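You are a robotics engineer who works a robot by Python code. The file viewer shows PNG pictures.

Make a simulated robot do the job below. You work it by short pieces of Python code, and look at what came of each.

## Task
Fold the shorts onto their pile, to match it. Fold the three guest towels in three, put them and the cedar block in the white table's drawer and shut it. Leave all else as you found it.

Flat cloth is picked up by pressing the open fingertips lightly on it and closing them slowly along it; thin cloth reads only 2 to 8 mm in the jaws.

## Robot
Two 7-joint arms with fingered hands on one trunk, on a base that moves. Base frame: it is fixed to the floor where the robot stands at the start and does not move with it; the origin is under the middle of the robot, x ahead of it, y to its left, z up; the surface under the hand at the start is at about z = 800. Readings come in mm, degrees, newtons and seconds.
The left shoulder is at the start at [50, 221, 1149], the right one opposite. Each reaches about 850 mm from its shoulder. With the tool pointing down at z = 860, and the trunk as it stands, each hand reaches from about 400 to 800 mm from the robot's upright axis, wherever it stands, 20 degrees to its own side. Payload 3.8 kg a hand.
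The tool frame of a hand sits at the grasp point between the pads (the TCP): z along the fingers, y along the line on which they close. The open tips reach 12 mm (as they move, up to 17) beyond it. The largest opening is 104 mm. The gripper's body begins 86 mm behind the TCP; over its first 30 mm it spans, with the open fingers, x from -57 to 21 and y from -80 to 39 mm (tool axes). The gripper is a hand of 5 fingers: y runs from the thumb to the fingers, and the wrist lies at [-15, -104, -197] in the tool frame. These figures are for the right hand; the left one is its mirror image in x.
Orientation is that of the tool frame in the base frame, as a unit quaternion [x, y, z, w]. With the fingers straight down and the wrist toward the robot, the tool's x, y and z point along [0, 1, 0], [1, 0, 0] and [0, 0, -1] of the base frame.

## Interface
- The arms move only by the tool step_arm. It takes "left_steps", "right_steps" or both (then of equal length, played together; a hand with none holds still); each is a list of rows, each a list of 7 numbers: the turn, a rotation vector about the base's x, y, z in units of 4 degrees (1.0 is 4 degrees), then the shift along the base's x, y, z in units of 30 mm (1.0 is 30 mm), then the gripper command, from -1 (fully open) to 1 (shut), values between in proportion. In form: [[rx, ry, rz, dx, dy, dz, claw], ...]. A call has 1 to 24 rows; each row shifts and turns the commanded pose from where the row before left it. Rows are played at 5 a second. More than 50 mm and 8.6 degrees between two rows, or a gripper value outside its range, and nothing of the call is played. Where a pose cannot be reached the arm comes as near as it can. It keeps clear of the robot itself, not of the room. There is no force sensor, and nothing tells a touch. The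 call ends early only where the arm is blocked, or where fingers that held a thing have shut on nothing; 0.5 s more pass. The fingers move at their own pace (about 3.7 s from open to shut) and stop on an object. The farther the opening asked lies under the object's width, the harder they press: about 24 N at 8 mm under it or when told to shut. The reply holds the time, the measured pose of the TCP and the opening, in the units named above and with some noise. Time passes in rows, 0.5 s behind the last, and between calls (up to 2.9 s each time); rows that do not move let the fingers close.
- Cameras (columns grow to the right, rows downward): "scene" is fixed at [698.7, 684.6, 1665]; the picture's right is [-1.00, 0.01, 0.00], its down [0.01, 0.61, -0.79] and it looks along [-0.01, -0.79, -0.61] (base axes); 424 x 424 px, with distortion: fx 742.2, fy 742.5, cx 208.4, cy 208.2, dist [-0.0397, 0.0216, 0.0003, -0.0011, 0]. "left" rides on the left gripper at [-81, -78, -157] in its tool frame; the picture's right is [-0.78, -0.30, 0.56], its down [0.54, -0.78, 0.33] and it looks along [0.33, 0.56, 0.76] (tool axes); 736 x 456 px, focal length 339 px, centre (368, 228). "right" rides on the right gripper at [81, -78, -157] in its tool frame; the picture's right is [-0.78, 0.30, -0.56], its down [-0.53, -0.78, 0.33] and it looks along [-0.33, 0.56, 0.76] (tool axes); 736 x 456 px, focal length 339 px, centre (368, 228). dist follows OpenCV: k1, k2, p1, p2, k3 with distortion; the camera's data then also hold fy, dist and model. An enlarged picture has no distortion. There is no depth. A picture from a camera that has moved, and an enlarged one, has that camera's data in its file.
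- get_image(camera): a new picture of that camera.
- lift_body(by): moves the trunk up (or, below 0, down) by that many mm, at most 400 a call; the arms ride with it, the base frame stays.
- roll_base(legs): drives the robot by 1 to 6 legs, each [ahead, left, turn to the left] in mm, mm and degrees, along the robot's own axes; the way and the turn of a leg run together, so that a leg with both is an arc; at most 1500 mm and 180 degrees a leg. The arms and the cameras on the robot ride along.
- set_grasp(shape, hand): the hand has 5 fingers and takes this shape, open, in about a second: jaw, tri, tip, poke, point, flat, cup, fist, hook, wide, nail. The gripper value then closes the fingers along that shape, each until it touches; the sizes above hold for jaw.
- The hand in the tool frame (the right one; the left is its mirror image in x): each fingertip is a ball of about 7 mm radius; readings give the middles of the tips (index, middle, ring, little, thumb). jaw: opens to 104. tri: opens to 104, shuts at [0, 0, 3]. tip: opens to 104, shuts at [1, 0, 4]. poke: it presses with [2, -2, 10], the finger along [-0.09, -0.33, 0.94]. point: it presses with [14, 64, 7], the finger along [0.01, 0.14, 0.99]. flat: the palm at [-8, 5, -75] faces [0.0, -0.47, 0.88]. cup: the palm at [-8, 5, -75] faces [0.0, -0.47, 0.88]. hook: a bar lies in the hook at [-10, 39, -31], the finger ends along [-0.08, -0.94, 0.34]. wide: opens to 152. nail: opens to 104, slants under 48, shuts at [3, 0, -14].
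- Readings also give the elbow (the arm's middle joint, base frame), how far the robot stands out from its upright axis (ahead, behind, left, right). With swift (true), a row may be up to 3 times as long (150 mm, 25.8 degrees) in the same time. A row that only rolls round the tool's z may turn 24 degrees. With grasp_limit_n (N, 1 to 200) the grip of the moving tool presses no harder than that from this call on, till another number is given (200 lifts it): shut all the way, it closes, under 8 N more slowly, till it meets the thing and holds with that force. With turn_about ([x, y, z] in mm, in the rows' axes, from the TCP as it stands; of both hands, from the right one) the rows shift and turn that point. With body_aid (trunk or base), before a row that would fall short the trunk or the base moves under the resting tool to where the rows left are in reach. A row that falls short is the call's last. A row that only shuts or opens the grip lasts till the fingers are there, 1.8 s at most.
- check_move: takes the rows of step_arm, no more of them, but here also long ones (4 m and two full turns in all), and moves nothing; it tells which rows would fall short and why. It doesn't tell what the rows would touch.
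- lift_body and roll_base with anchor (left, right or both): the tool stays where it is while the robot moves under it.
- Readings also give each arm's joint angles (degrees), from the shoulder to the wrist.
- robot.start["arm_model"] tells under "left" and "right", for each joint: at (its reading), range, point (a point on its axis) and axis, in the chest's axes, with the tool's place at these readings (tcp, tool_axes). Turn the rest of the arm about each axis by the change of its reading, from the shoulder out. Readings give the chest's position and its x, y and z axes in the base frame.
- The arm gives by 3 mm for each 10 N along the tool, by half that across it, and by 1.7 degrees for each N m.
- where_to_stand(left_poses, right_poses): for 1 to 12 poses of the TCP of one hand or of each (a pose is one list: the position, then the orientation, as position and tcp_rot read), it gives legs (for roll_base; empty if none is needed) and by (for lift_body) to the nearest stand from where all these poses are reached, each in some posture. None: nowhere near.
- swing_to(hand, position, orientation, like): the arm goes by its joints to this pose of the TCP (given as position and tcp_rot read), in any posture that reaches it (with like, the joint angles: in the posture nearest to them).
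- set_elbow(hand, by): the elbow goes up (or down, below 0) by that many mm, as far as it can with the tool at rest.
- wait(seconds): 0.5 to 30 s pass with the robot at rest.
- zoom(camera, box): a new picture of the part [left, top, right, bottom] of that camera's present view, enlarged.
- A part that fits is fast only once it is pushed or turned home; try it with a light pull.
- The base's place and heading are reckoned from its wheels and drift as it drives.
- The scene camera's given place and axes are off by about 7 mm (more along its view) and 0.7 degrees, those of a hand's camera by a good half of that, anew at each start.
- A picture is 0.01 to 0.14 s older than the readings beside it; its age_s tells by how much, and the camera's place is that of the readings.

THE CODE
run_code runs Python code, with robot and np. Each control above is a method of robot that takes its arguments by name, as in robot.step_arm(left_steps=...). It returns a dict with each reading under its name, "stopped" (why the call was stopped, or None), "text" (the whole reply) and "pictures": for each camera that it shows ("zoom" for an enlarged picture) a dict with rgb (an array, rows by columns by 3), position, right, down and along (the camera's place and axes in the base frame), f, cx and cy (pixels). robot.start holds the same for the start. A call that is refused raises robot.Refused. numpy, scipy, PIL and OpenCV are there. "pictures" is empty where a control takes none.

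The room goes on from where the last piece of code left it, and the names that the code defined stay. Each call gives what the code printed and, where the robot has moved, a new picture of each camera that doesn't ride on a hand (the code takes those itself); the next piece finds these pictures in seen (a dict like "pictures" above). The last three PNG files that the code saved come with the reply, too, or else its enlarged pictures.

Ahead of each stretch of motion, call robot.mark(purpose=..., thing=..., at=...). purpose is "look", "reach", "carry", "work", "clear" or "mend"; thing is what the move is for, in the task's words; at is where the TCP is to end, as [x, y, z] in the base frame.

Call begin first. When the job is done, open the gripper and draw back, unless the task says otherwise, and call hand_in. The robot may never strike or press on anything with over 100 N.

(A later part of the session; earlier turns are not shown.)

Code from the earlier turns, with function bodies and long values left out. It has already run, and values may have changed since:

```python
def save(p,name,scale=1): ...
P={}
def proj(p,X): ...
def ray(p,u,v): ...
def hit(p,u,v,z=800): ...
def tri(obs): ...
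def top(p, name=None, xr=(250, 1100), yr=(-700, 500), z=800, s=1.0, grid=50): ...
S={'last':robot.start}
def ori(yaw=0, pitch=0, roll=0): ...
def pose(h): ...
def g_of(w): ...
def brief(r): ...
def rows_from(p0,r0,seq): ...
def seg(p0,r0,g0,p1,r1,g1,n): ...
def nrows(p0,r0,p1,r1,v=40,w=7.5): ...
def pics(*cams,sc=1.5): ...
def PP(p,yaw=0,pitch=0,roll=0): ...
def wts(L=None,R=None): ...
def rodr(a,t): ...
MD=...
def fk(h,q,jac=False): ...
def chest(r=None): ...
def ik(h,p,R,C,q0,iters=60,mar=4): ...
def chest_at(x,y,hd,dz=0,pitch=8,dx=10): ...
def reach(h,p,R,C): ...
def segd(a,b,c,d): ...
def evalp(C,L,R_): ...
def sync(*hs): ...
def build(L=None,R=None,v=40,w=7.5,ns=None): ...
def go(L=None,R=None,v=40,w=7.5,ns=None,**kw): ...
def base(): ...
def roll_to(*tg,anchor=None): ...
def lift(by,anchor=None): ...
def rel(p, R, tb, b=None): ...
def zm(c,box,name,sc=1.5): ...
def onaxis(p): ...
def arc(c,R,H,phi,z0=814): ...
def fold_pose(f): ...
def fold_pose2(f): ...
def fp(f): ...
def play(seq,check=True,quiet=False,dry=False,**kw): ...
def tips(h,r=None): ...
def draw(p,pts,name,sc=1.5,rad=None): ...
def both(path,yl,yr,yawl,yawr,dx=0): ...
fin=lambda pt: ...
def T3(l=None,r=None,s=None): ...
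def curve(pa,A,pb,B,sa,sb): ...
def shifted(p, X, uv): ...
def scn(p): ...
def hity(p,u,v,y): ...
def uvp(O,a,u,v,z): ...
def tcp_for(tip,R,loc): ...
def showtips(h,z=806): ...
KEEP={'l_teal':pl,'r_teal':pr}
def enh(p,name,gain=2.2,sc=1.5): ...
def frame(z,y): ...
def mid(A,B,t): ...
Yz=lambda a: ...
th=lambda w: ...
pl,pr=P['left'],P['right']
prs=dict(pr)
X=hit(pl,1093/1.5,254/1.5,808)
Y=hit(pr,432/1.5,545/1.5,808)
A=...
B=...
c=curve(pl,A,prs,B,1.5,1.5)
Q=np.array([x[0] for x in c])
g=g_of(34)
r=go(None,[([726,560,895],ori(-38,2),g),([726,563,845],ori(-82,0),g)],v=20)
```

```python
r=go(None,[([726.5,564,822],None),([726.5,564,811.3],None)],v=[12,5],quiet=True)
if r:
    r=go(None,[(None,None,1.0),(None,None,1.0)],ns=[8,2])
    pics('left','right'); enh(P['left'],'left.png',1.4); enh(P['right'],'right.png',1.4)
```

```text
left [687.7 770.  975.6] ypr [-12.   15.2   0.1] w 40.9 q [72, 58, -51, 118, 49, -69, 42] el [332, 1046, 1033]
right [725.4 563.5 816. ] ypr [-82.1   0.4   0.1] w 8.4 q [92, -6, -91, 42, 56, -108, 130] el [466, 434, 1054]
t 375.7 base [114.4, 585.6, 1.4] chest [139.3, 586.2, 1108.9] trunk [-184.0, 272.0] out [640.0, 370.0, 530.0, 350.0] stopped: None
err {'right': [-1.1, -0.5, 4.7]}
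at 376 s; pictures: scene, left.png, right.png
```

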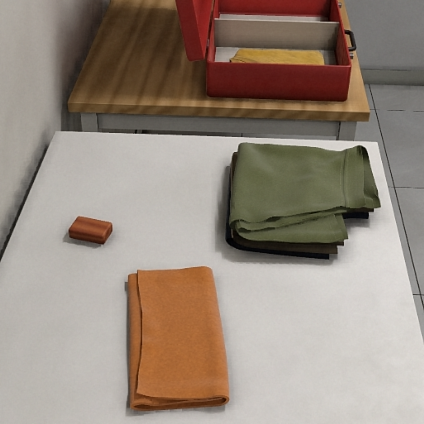

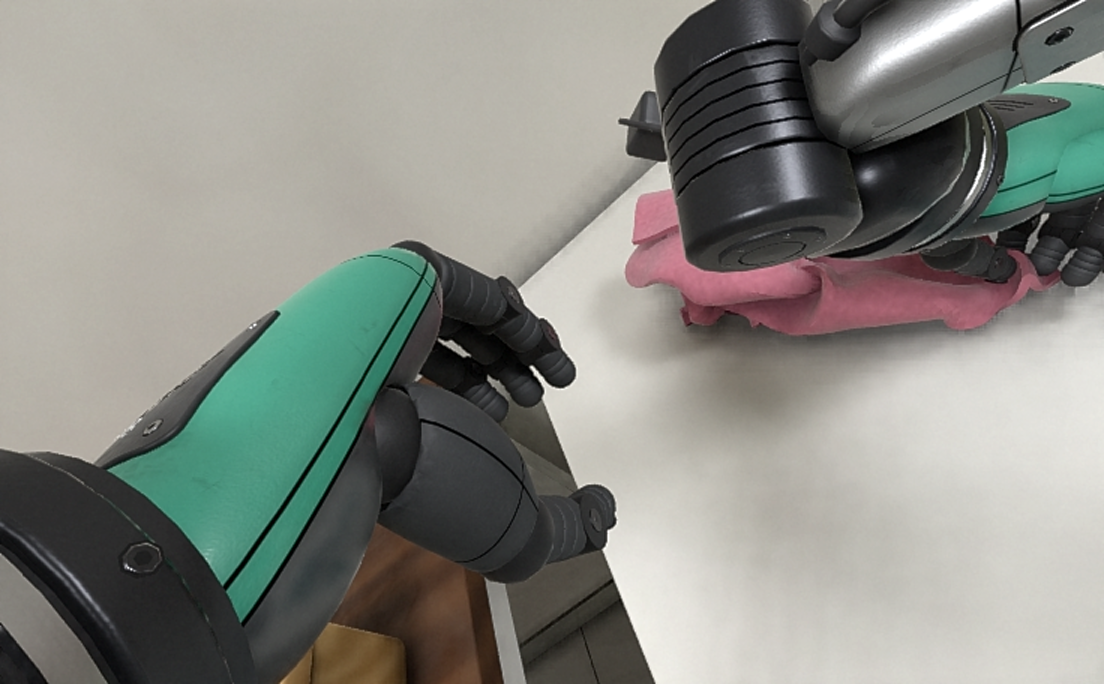

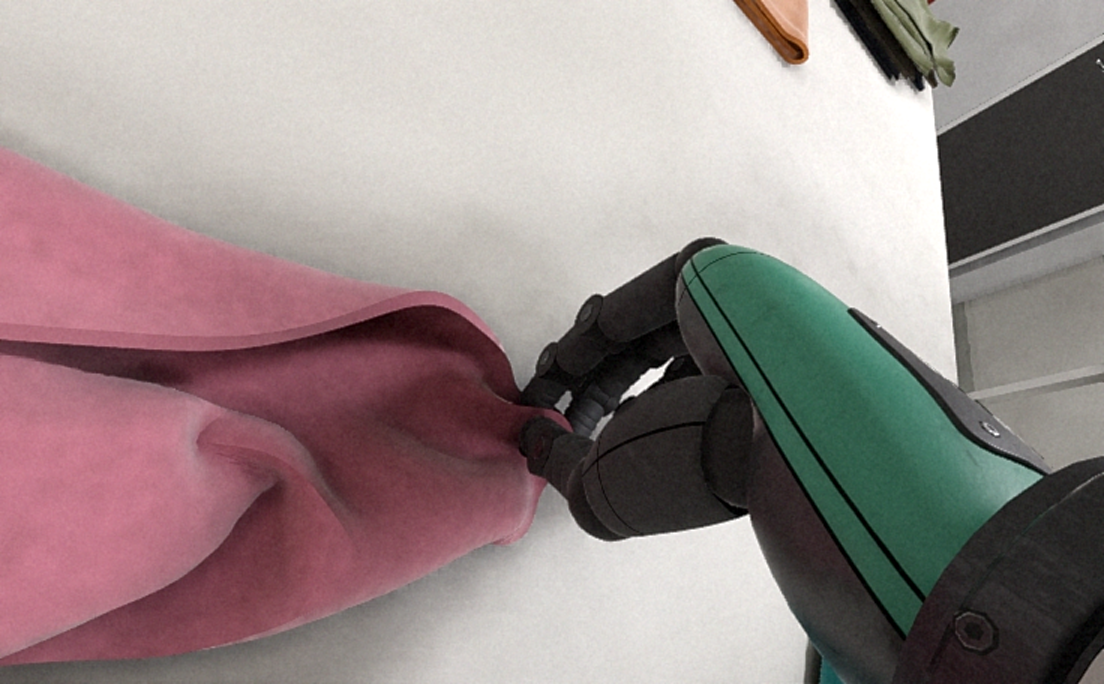

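```python
robot.mark(purpose='work',thing='pink guest towel',at=[745,555,930])
r=go([(None,None),([705,775,955],ori(-25,30),g_of(46))],[([727,562,840],ori(-74,2)),([745,555,930],ori(-42,8))],v=[9,16])
if r:
    pics('left','right'); enh(P['left'],'left.png',1.4); enh(P['right'],'right.png',1.4)
```

```text
left [705.2 775.3 954.9] ypr [-25.   29.8  -0.2] w 45.6 q [61, 67, -50, 118, 49, -36, 31] el [283, 1070, 1029]
right [744.2 555.1 930.9] ypr [-42.1   7.9  -0.1] w 2.1 q [105, 11, -93, 76, 51, -102, 104] el [477, 345, 1119]
t 378.4 base [114.4, 585.5, 1.4] chest [140.0, 586.4, 1109.7] trunk [-184.0, 272.0] out [670.0, 370.0, 560.0, 350.0] stopped: None
err {'left': [0.2, 0.3, -0.1], 'right': [-0.8, 0.1, 0.9]}
at 379 s; pictures: scene, left.png, right.png
```

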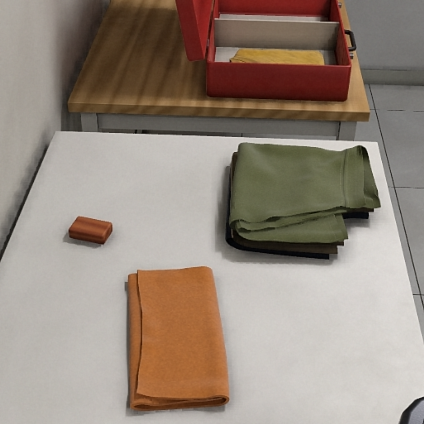

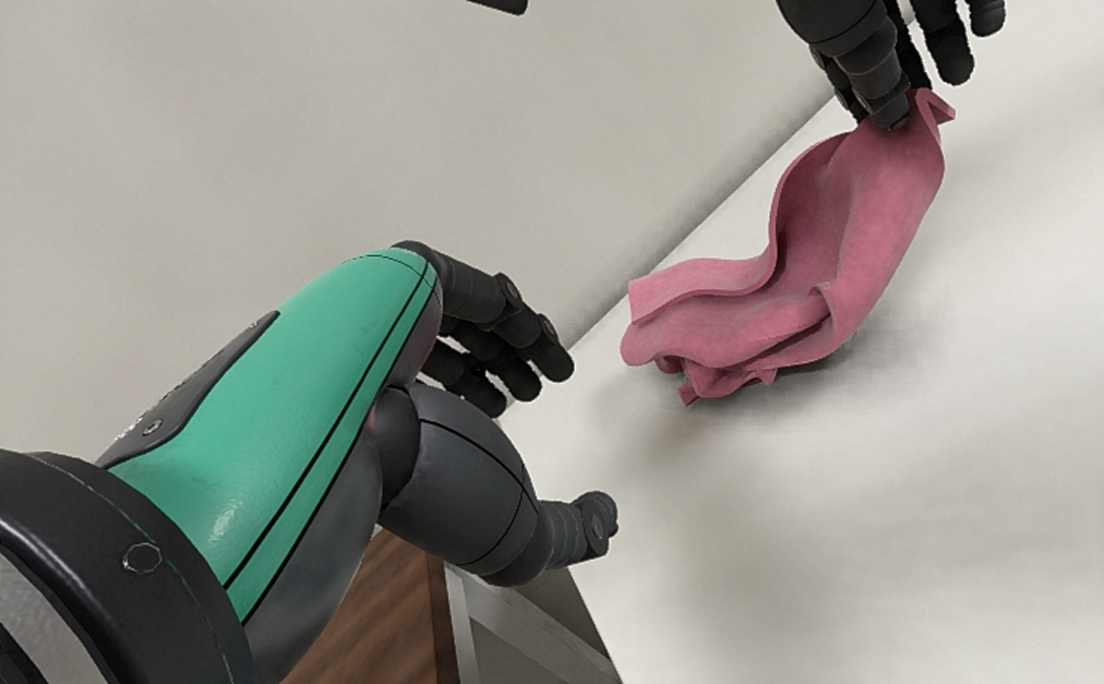

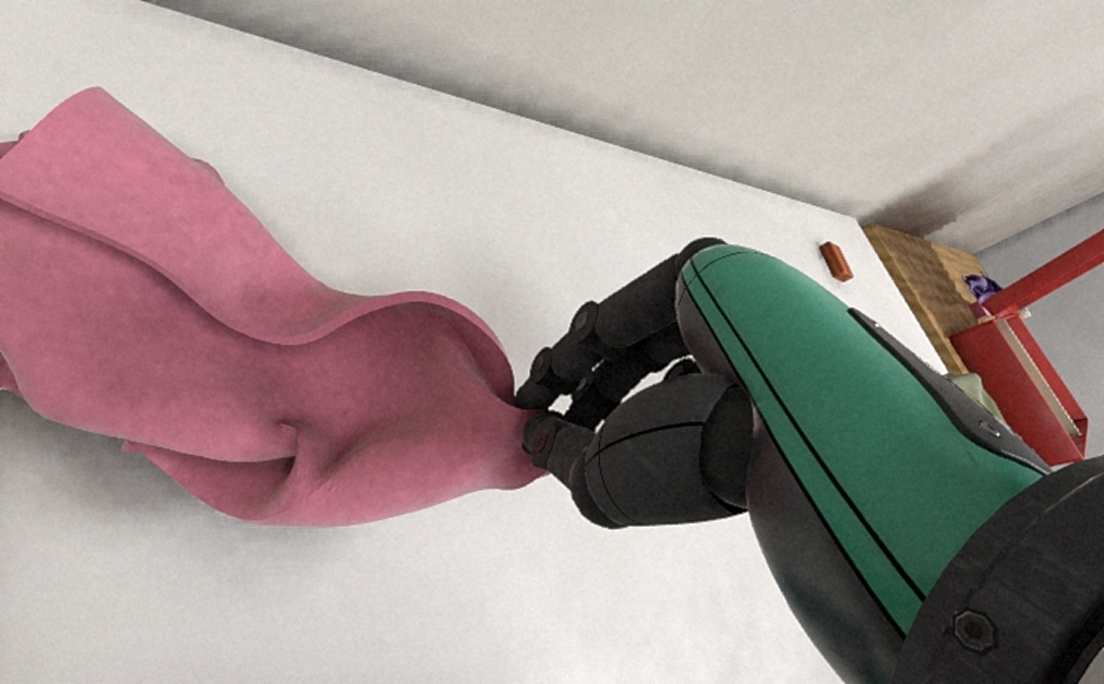

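```python
a=zm('left',[400,150,540,280],'z1'); enh(a,'z1.png',1.5); b=zm('right',[0,40,200,240],'z2'); enh(b,'z2.png',1.5)
print(tri([(P['left'],632/1.5,323/1.5),(KEEP['l_pink'],635/1.5,243/1.5)]))
pl2,pr2=P['left'],P['right']; prs=dict(pr2); prs['position']=np.asarray(pr2['position'])+[0,-5,0]
A=[(632,323),(660,310),(685,294),(715,292),(745,292),(770,275),(776,230),(778,190),(800,158),(850,132)]
B=[(-20,185),(0,196),(60,222),(130,252),(180,285),(230,325),(280,343),(320,338),(350,312),(400,295),(460,308),(510,360)]
print(curve(pl2,A,prs,B,1.5,1.5))
```

```text
(array([898.14527   , 682.73842823, 867.47026623]), [np.float64(2.562798769504358), np.float64(2.562798769504324)])
[([875.0, 686.0, 878.0], np.float64(0.0)), ([864.0, 666.0, 875.0], np.float64(0.0)), ([847.0, 650.0, 879.0], np.float64(0.1)), ([837.0, 636.0, 869.0], np.float64(0.1)), ([832.0, 620.0, 855.0], np.float64(0.1)), ([827.0, 601.0, 854.0], np.float64(0.1)), ([832.0, 576.0, 872.0], np.float64(0.0)), ([822.0, 567.0, 899.0], np.float64(0.1)), ([808.0, 553.0, 912.0], np.float64(0.0)), ([782.0, 540.0, 914.0], np.float64(0.7))]
at 379 s; pictures: z1.png, z2.png
```

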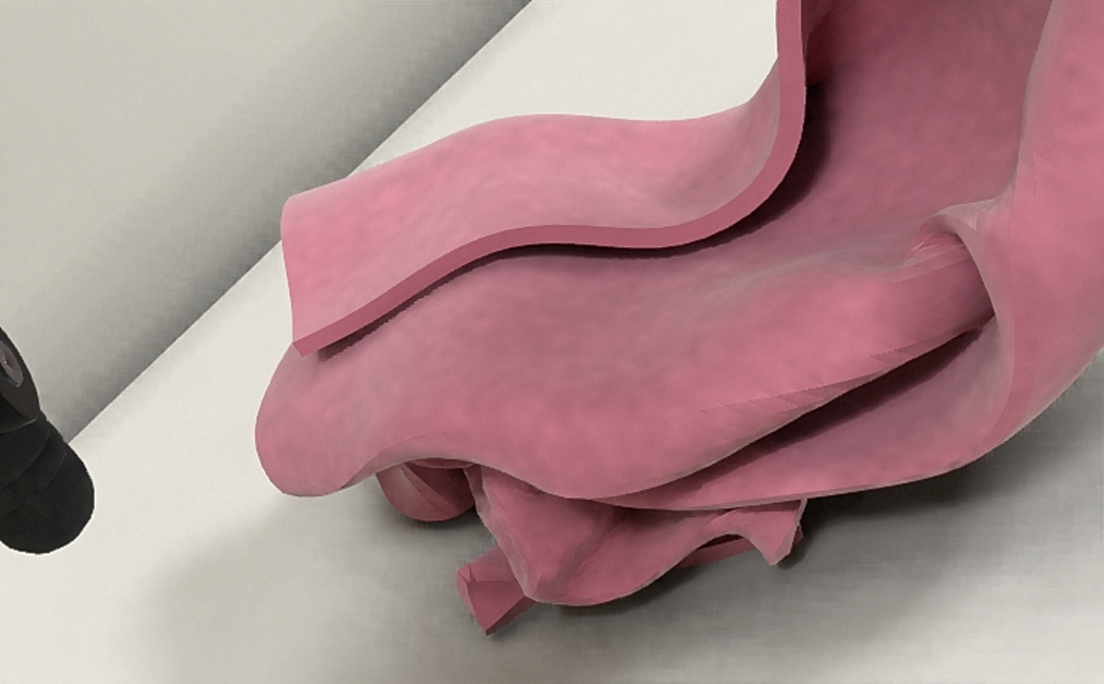

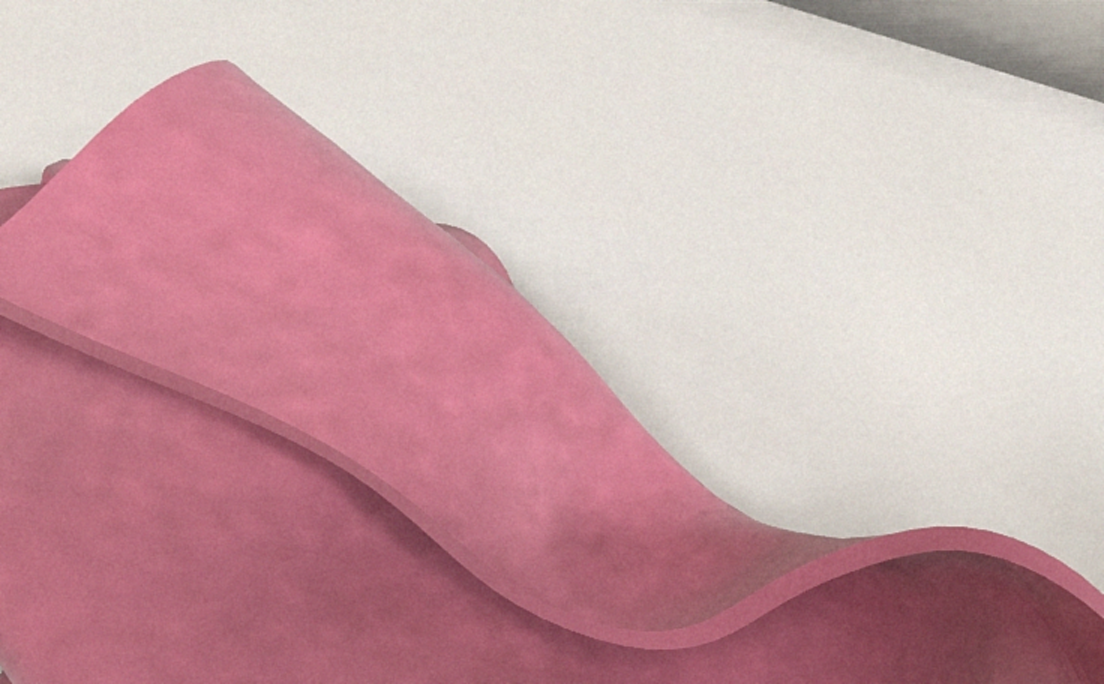

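```python
robot.mark(purpose='work',thing='pink guest towel',at=[745,555,1090])
r=go([([690,785,945],ori(-18,24,-20),g_of(46))],[([752,560,1010],ori(-36,16)),([745,555,1090],ori(-28,24))],v=[16,16])
if r:
    pics('left','right'); enh(P['left'],'left.png',1.4); enh(P['right'],'right.png',1.4)
```

```text
left [689.5 785.6 945.6] ypr [-18.1  24.  -19.9] w 45.6 q [60, 70, -49, 112, 80, -32, 18] el [269, 1078, 1040]
right [ 744.   554.3 1090.5] ypr [-28.1  24.   -0.1] w 2.0 q [120, 16, -92, 87, 47, -102, 92] el [459, 320, 1195]
t 381.8 base [114.4, 585.6, 1.4] chest [139.7, 586.2, 1110.1] trunk [-184.0, 272.0] out [660.0, 370.0, 560.0, 350.0] stopped: None
err {'left': [-0.5, 0.6, 0.6], 'right': [-1.0, -0.7, 0.5]}
at 383 s; pictures: scene, left.png, right.png
```

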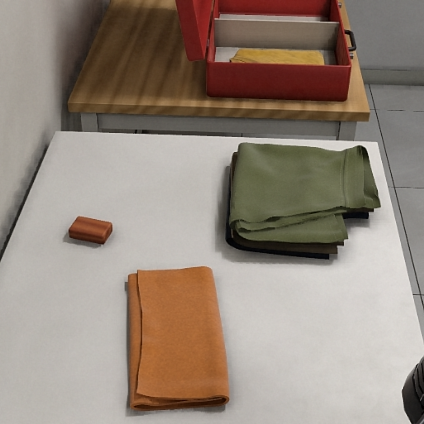

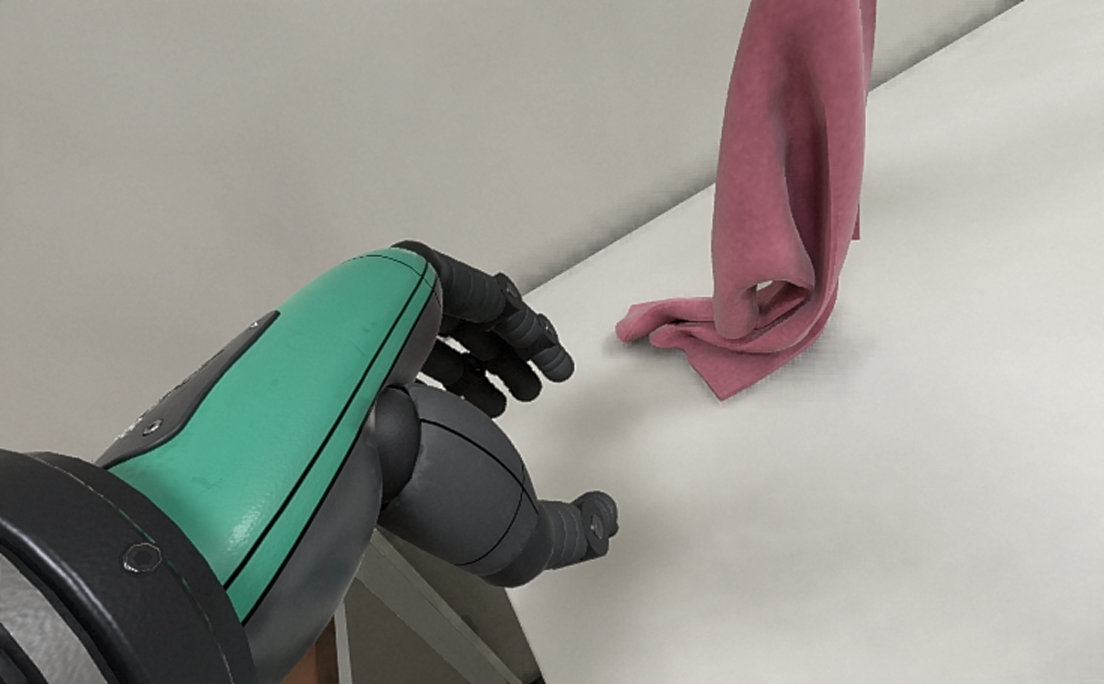

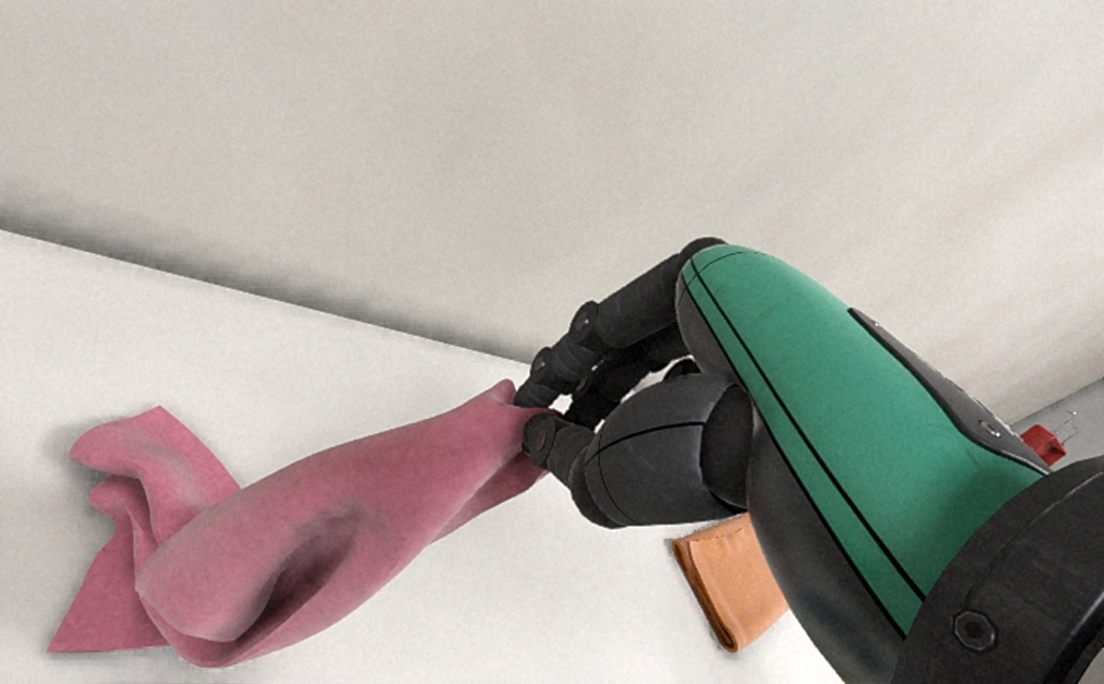

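```python
print(hit(P['left'],858/1.5,238/1.5,845).round(0), 'P3',hit(P['left'],722/1.5,400/1.5,806).round(0),'P4',hit(P['left'],633/1.5,305/1.5,810).round(0))
for o in [(-70,15,25),(-70,25,30),(-80,10,35),(-65,20,20)]:
    print(o,go([([610,700,935],ori(5,10,-50),g_of(46))],[([690,520,1130],ori(*o))],v=14,dry=True))
```

```text
[790. 494. 845.] P3 [775. 654. 806.] P4 [930. 620. 810.]
CHECK n=9 ['every row is in reach']
(-70, 15, 25) True
CHECK n=9 ['every row is in reach']
(-70, 25, 30) True
CHECK n=9 ['every row is in reach']
(-80, 10, 35) True
CHECK n=9 ['every row is in reach']
(-65, 20, 20) True
at 383 s; pictures: scene
```

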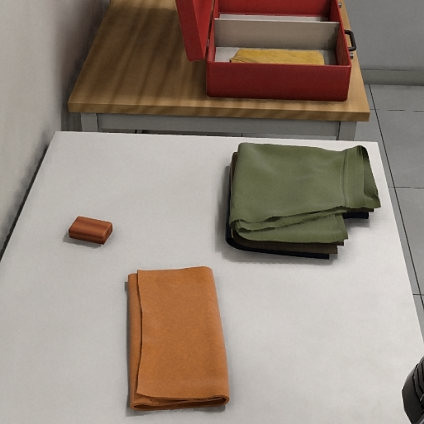

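```python
robot.mark(purpose='work',thing='pink guest towel',at=[680,530,1130])
for o in [(-95,5,30),(-90,10,35),(-80,10,35)]:
    r=go([([590,720,940],ori(5,10,-50),g_of(46))],[([680,530,1130],ori(*o))],v=14,w=5)
    if r: break
pics('left','right'); enh(P['left'],'left.png',1.4); enh(P['right'],'right.png',1.4)
```

```text
left [590.6 720.9 940.3] ypr [  4.9  10.2 -49.9] w 45.6 q [44, 83, -45, 135, 49, -23, 87] el [216, 1096, 1065]
right [ 680.1  529.  1130.6] ypr [-95.1   5.2  30.1] w 2.1 q [145, 4, -115, 77, 94, -113, 159] el [406, 378, 1294]
t 386.1 base [114.4, 585.6, 1.4] chest [140.5, 586.1, 1109.1] trunk [-184.0, 272.0] out [590.0, 370.0, 580.0, 350.0] stopped: None
err {'left': [0.6, 0.9, 0.3], 'right': [0.1, -1.0, 0.6]}
at 388 s; pictures: scene, left.png, right.png
```

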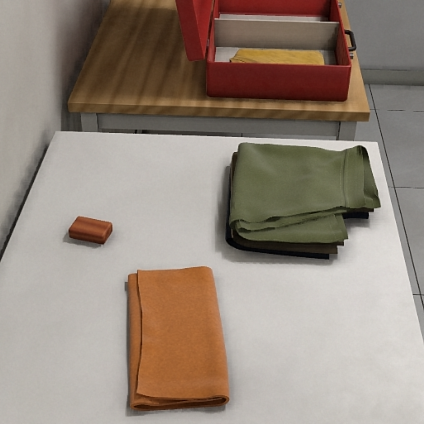

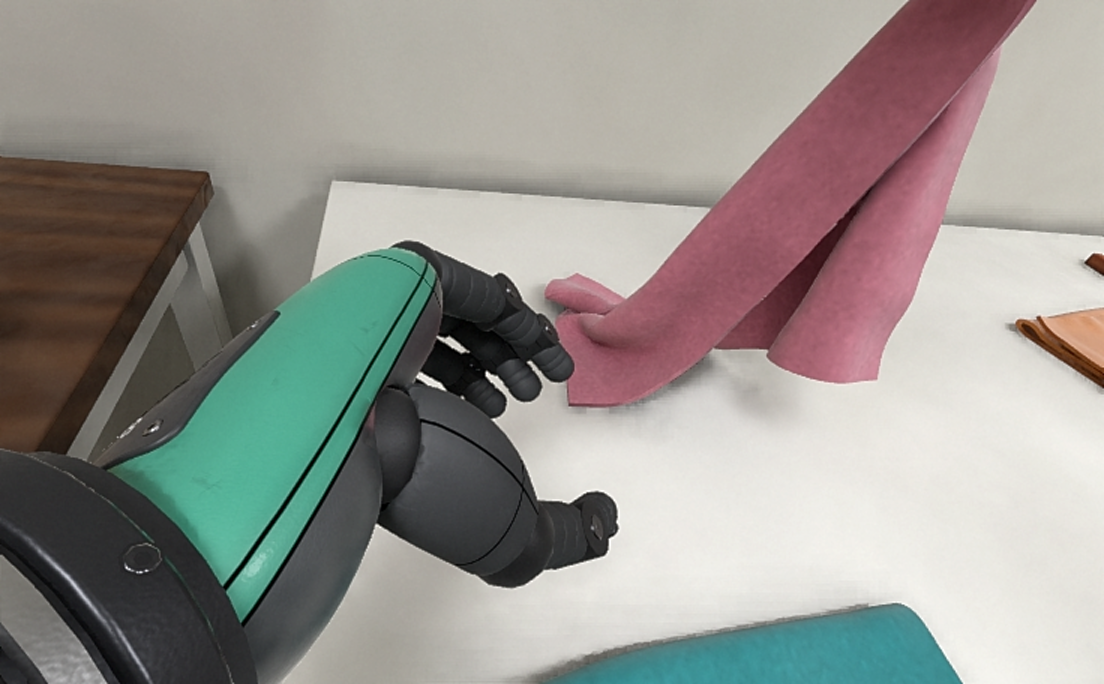

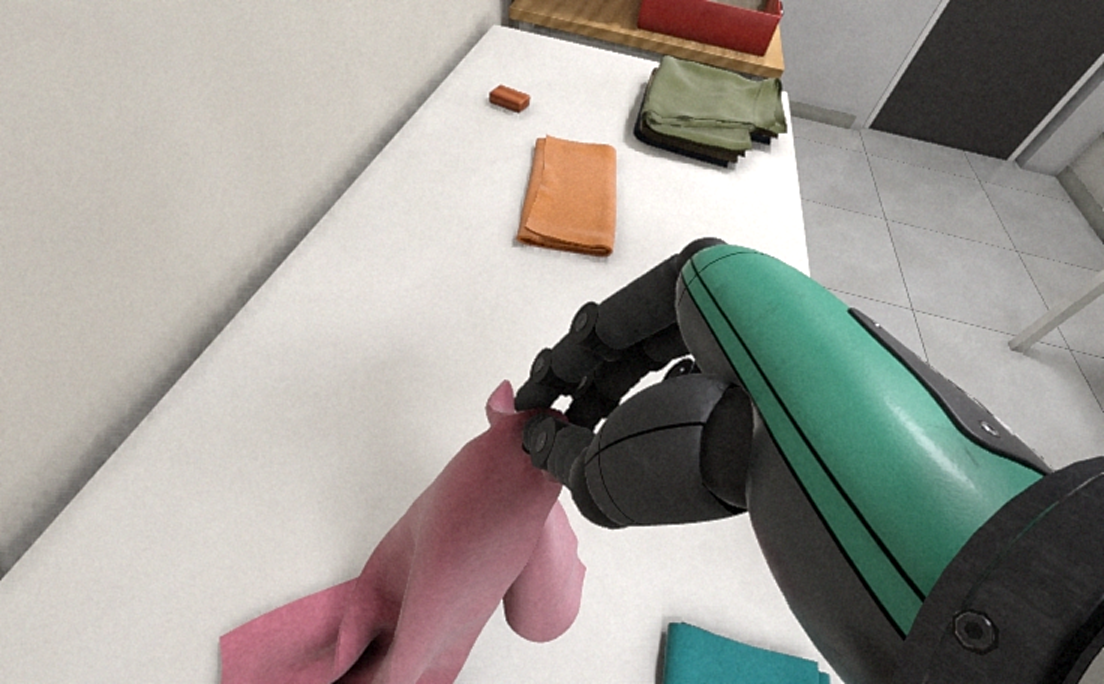

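```python
pl,pr=P['left'],P['right']; KEEP['l_h1']=pl; KEEP['r_h1']=pr
print('P2',tri([(pl,877/1.5,379/1.5),(pr,585/1.5,570/1.5)]))
A=[(877,379),(840,382),(810,380),(785,370),(768,355)]
B=[(585,570),(581,595),(573,622),(555,638),(535,641),(515,630),(504,605)]
print(curve(pl,A,pr,B,1.5,1.5))
a=zm('left',[470,0,720,290],'z1'); enh(a,'z1.png',1.5); b=zm('right',[290,230,450,450],'z2'); enh(b,'z2.png',1.5)
print(S['last']["left joints allow a turn about the tool's z of"],S['last']["right joints allow a turn about the tool's z of"])
print({h:MD[h]['rg'].round(0).tolist() for h in MD})
```

```text
P2 (array([629.81873377, 506.16785078, 912.42984284]), [np.float64(1.3667302167168298), np.float64(1.3667302167167665)])
[([630.0, 506.0, 912.0], np.float64(1.4)), ([631.0, 529.0, 910.0], np.float64(0.1)), ([637.0, 546.0, 907.0], np.float64(0.0)), ([647.0, 555.0, 905.0], np.float64(0.0)), ([662.0, 556.0, 904.0], np.float64(0.0))]
[10.0, -120.0] [20.0, -310.0]
{'left': [[-66.0, 170.0], [-23.0, 147.0], [-147.0, 147.0], [2.0, 144.0], [-164.0, 164.0], [-115.0, 115.0], [-172.0, 172.0]], 'right': [[-66.0, 170.0], [-23.0, 147.0], [-147.0, 147.0], [2.0, 144.0], [-164.0, 164.0], [-115.0, 115.0], [-172.0, 172.0]]}
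at 388 s; pictures: z1.png, z2.png
```

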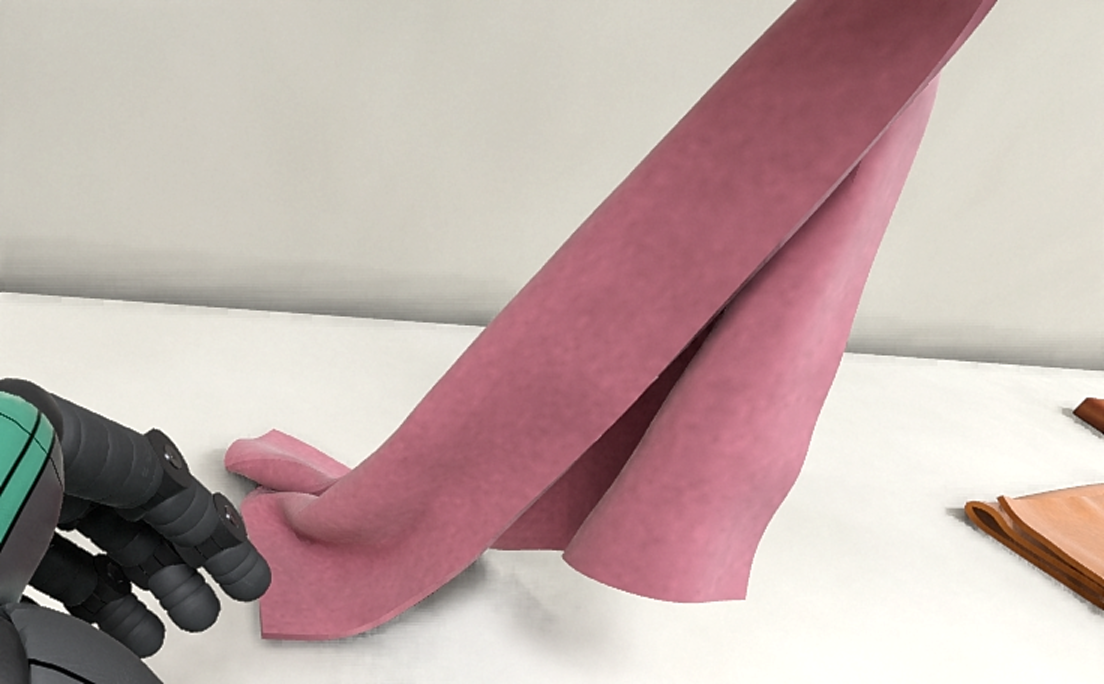

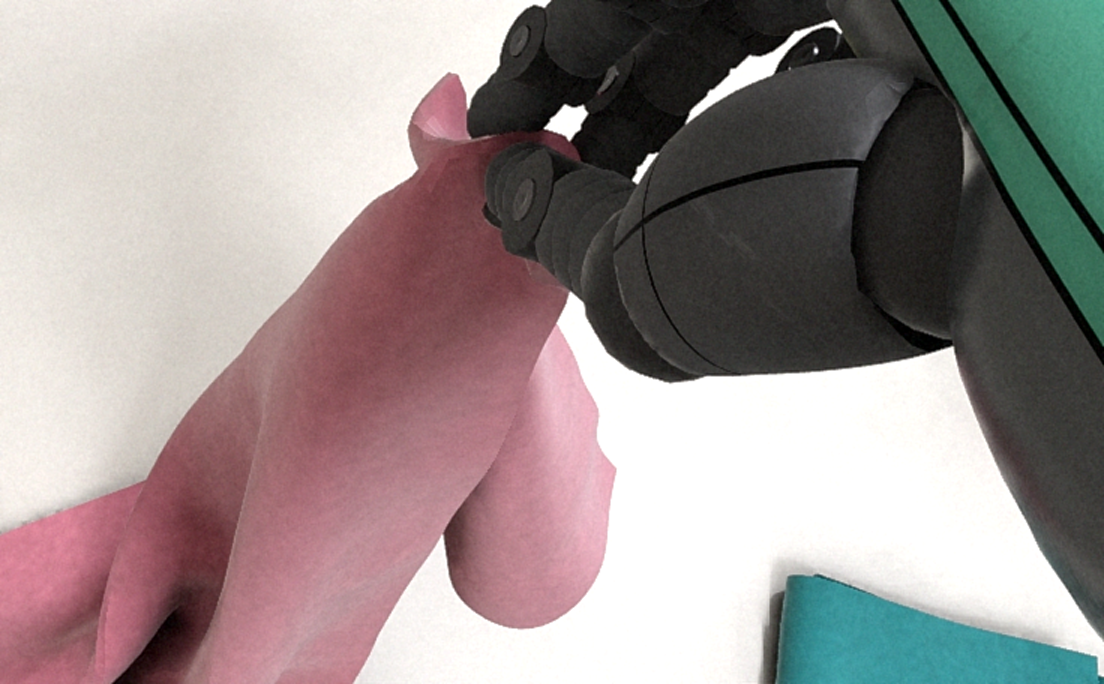

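```python
robot.mark(purpose='work',thing='pink guest towel',at=[740,440,950])
r=go(None,[([700,520,1025],ori(-90,5,28)),([735,485,980],ori(-78,5,22)),([745,435,948],ori(-58,5,14))],v=[16,12,12],w=5)
if r: pics('left','right'); enh(P['left'],'left.png',1.4); enh(P['right'],'right.png',1.4)
```

```text
left [590.1 721.1 940. ] ypr [  4.9  10.1 -49.8] w 45.6 q [44, 83, -45, 135, 49, -23, 87] el [216, 1096, 1066]
right [745.6 435.1 949.3] ypr [-58.2   5.1  14.2] w 2.0 q [132, 27, -125, 94, 72, -81, 130] el [429, 260, 1224]
t 392.6 base [114.5, 585.5, 1.4] chest [140.4, 585.9, 1109.4] trunk [-184.0, 272.0] out [660.0, 370.0, 580.0, 410.0] stopped: None
err {'right': [0.6, 0.1, 1.3]}
at 393 s; pictures: scene, left.png, right.png
```

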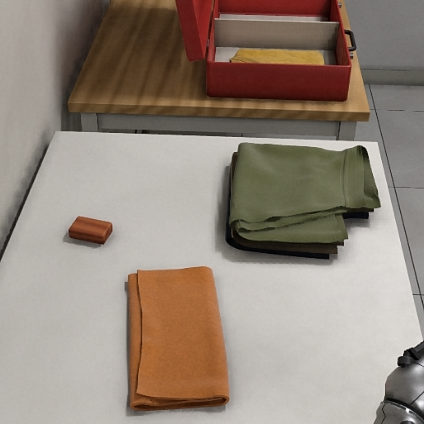

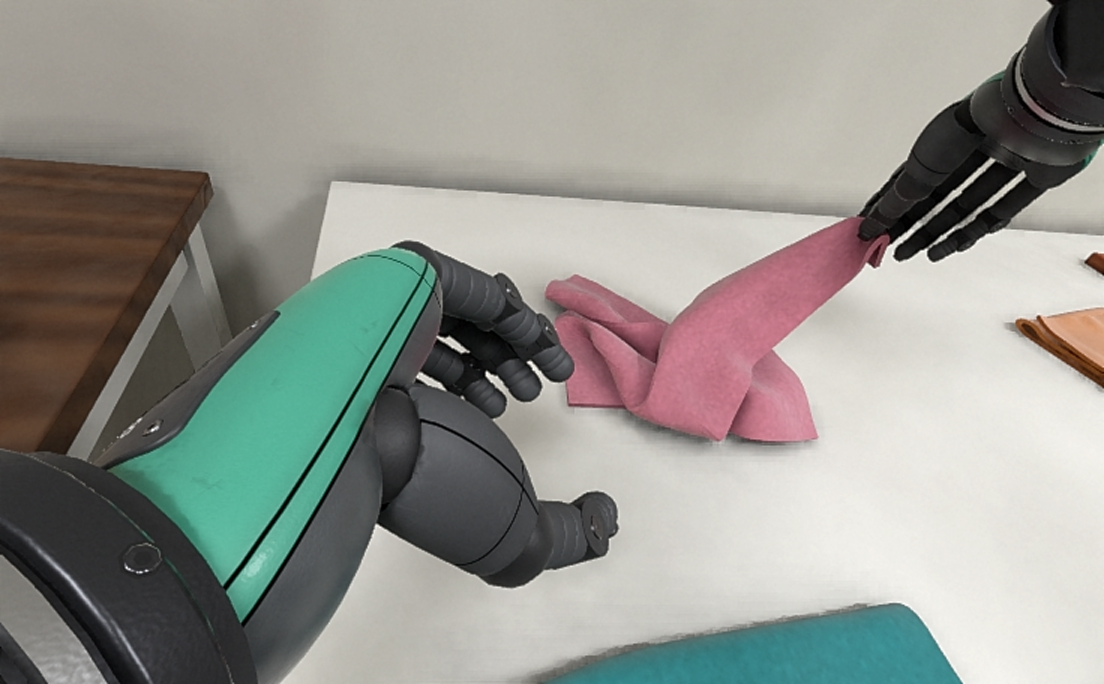

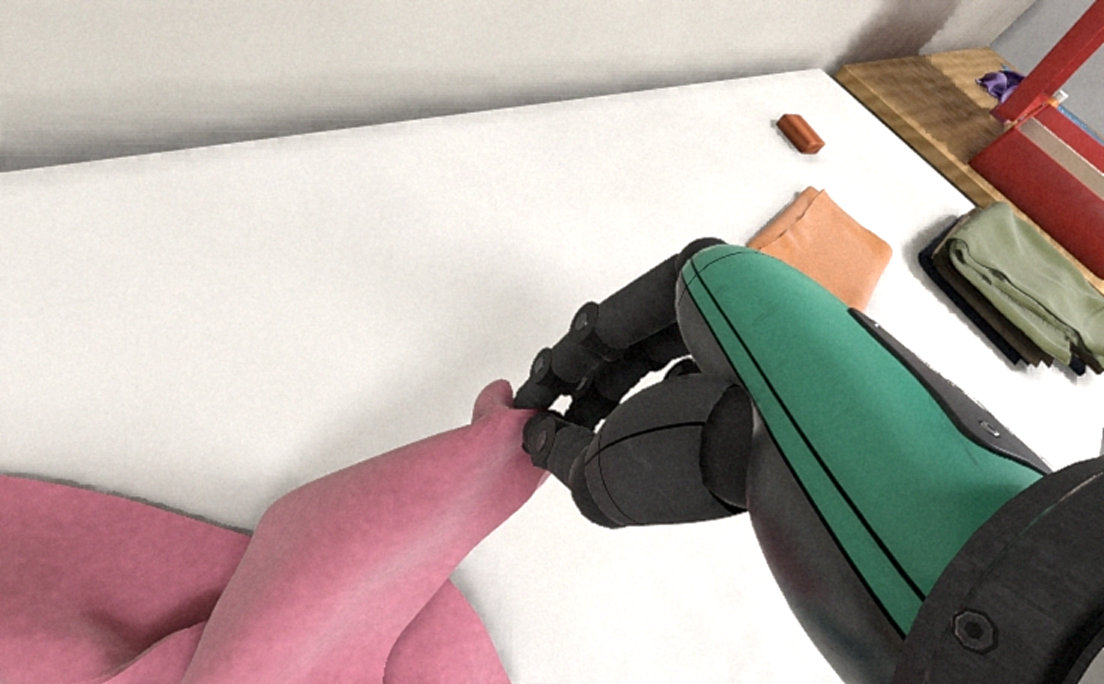

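```python
pl,pr=P['left'],P['right']; KEEP['l_h2']=pl; KEEP['r_h2']=pr
for k,(u,v) in {'P2':(817,437),'bottom':(770,441),'bottom2':(728,432),'bodyfold':(720,440)}.items(): print(k,hit(pl,u/1.5,v/1.5,806).round(0))
prs=dict(pr); prs['position']=np.asarray(pr['position'])+[0,-3,0]
A=[(812,415),(806,395),(798,375),(785,361),(773,350)]
B=[(520,710),(508,683),(497,655),(482,622),(465,595),(450,580)]
print(curve(pl,A,prs,B,1.5,1.5))
a=zm('left',[440,190,590,320],'z1'); enh(a,'z1.png',1.5)
```

```text
P2 [664. 453. 806.]
bottom [666. 498. 806.]
bottom2 [678. 530. 806.]
bodyfold [672. 541. 806.]
[([675.0, 459.0, 821.0], np.float64(0.0)), ([690.0, 458.0, 828.0], np.float64(0.0)), ([707.0, 458.0, 834.0], np.float64(0.0)), ([724.0, 459.0, 834.0], np.float64(0.0)), ([729.0, 465.0, 840.0], np.float64(4.8))]
at 393 s; pictures: z1.png
```

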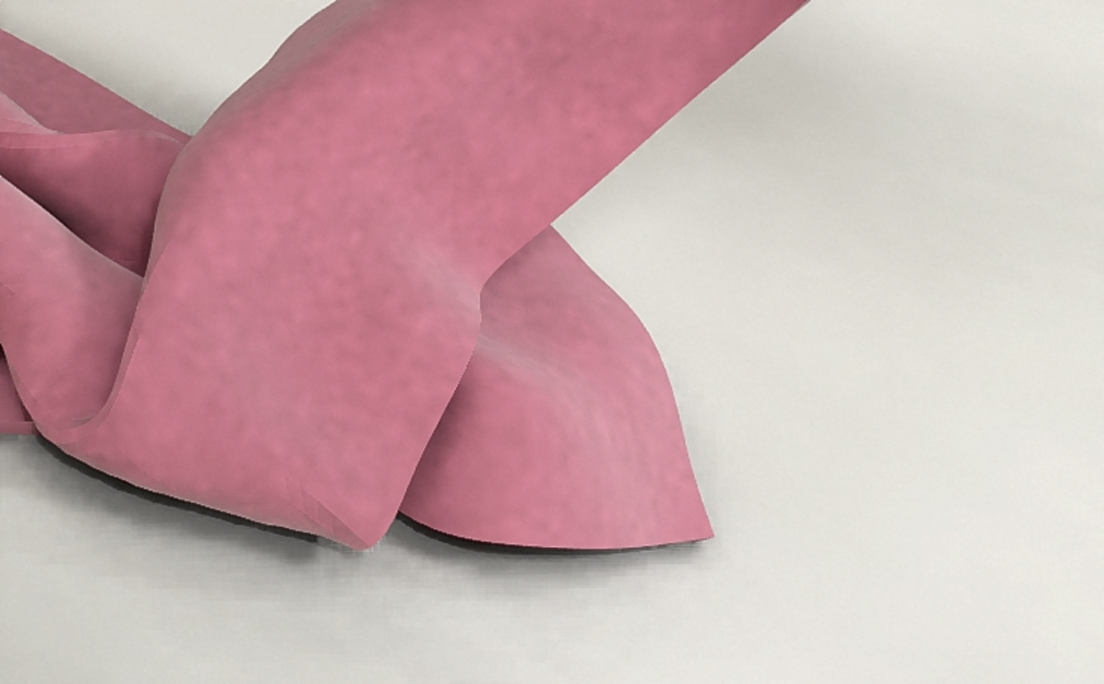

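```python
Rp=[([750,480,1100],ori(-25,18,5)),([725,485,1285],ori(15,38,0)),([680,480,1290],ori(75,40,0))]
Lp=[([590,735,980],ori(5,10,-52)),([590,750,1080],ori(5,10,-62)),([590,750,1090],ori(5,8,-65))]
print(go(Lp,Rp,v=24,w=6,dry=True))
Rp2=Rp+[([640,480,1290],ori(105,40,0))]; print(go(Lp,Rp2,v=24,w=6,dry=True))
```

```text
CHECK n=26 ['every row is in reach']
True
CHECK n=31 ['every row is in reach']
True
at 393 s; pictures: scene
```

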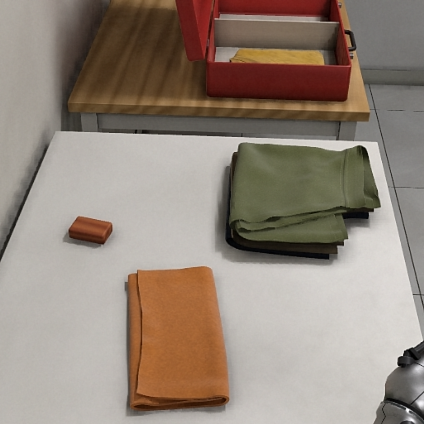

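```python
robot.mark(purpose='mend',thing='pink guest towel',at=[680,200,1290])
r=go(Lp,Rp,v=24,w=6,quiet=True)
if r:
    roll_to((100,306,1.4))
    pics('left','right'); enh(P['left'],'left.png',1.4); enh(P['right'],'right.png',1.4)
```

```text
left [ 574.3  471.2 1089.5] ypr [  5.    8.  -64.7] w 45.6 q [56, 93, -37, 131, 114, -20, 50] el [167, 821, 1118]
right [ 665.2  199.8 1291. ] ypr [74.8 40.2  0.3] w 2.0 q [121, 47, -72, 71, 145, -65, -41] el [377, -104, 1185]
t 401.9 base [96.9, 307.1, 1.7] chest [124.5, 305.2, 1109.1] trunk [-184.0, 272.0] out [620.0, 370.0, 580.0, 490.0] stopped: None
at 403 s; pictures: scene, left.png, right.png
```

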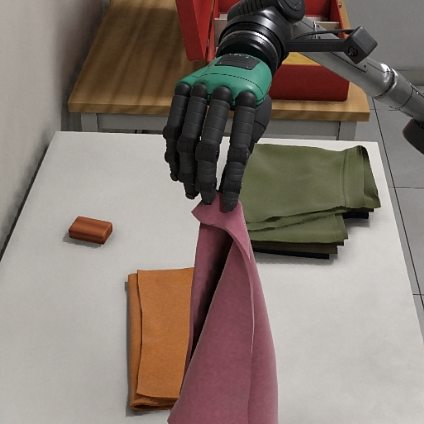

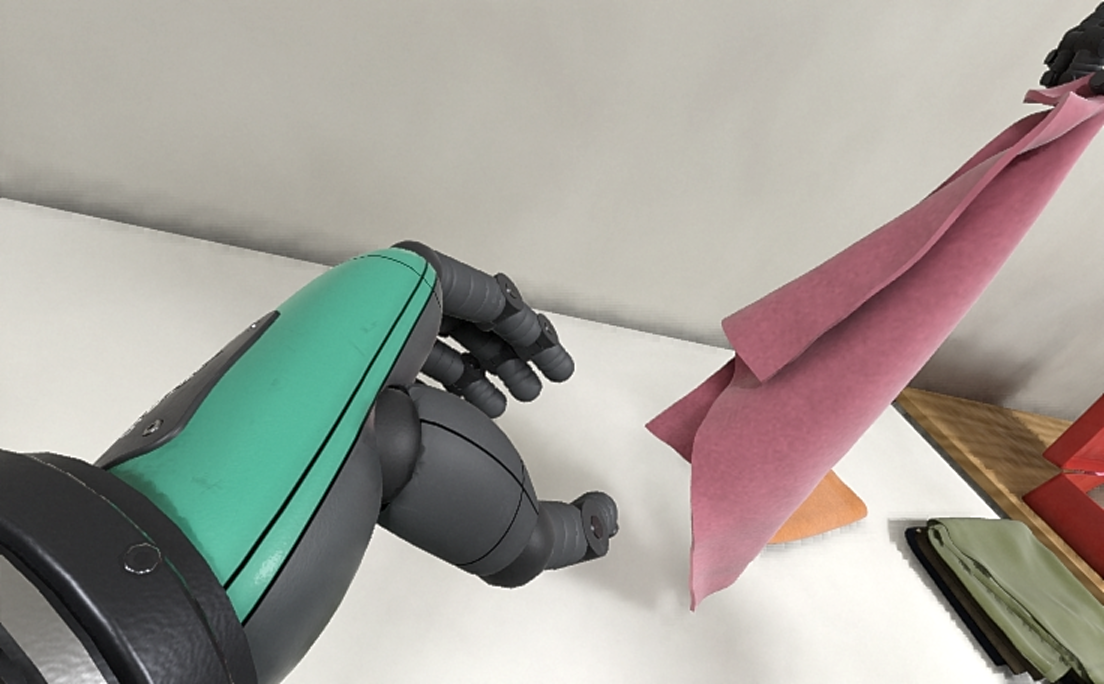

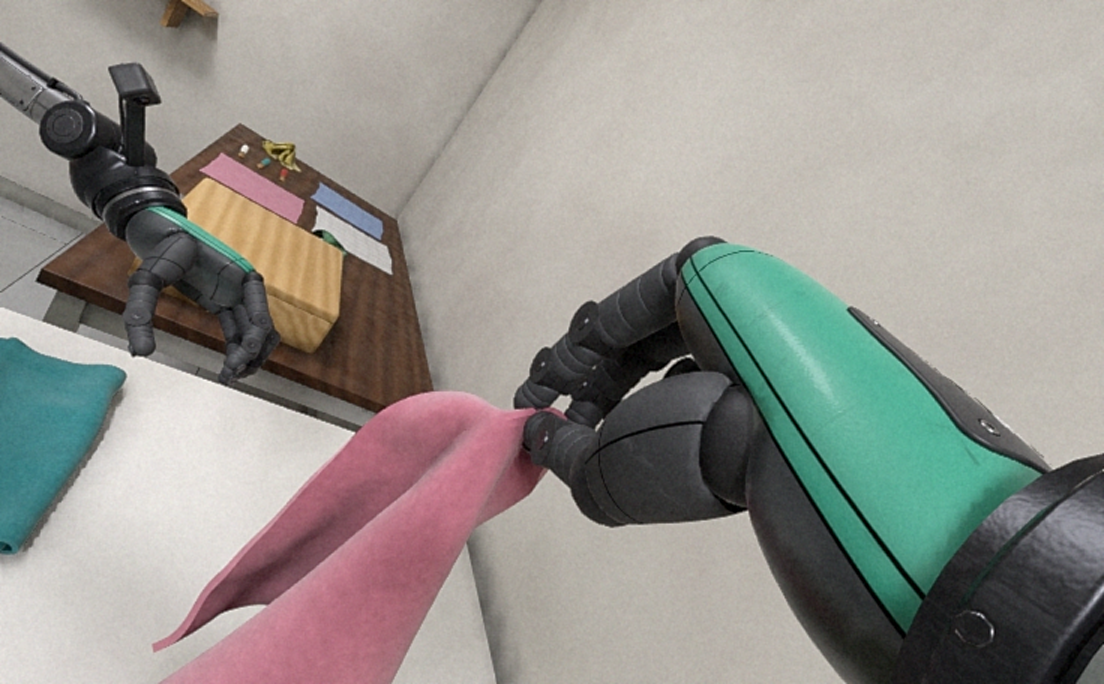

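```python
pics('left','right'); pl,pr=P['left'],P['right']; KEEP['l_h3']=pl; KEEP['r_h3']=pr
enh(pl,'left.png',1.4); enh(pr,'right.png',1.4)
a=zm('left',[440,150,640,300],'z1'); enh(a,'z1.png',1.5); b=zm('right',[70,340,230,456],'z2'); enh(b,'z2.png',1.5)
print('P2',tri([(pl,762/1.5,381/1.5),(pr,153/1.5,650/1.5)]))
A=[(762,381),(790,362),(820,337),(860,306),(900,273),(940,232)]
B=[(153,650),(172,635),(190,612),(212,580),(260,525),(320,468),(370,420)]
print(curve(pl,A,pr,B,1.5,1.5))
A=[(762,381),(748,366),(735,350),(726,335),(723,322)]
B=[(153,652),(175,643),(195,630),(215,617),(240,607),(268,605)]
print(curve(pl,A,pr,B,1.5,1.5))
```

```text
P2 (array([ 627.71044025,  271.02728279, 1062.65812067]), [np.float64(20.066544030825906), np.float64(20.066544030825938)])
[([630.0, 303.0, 1083.0], np.float64(0.0)), ([628.0, 297.0, 1102.0], np.float64(0.1)), ([628.0, 292.0, 1124.0], np.float64(0.0)), ([628.0, 285.0, 1149.0], np.float64(0.1)), ([629.0, 278.0, 1173.0], np.float64(0.1)), ([631.0, 274.0, 1199.0], np.float64(0.2))]
[([643.0, 281.0, 1072.0], np.float64(0.0)), ([656.0, 284.0, 1072.0], np.float64(0.0)), ([664.0, 289.0, 1072.0], np.float64(5.9)), ([669.0, 292.0, 1073.0], np.float64(11.6)), ([672.0, 294.0, 1076.0], np.float64(16.2))]
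at 411 s; pictures: right.png, z1.png, z2.png
```

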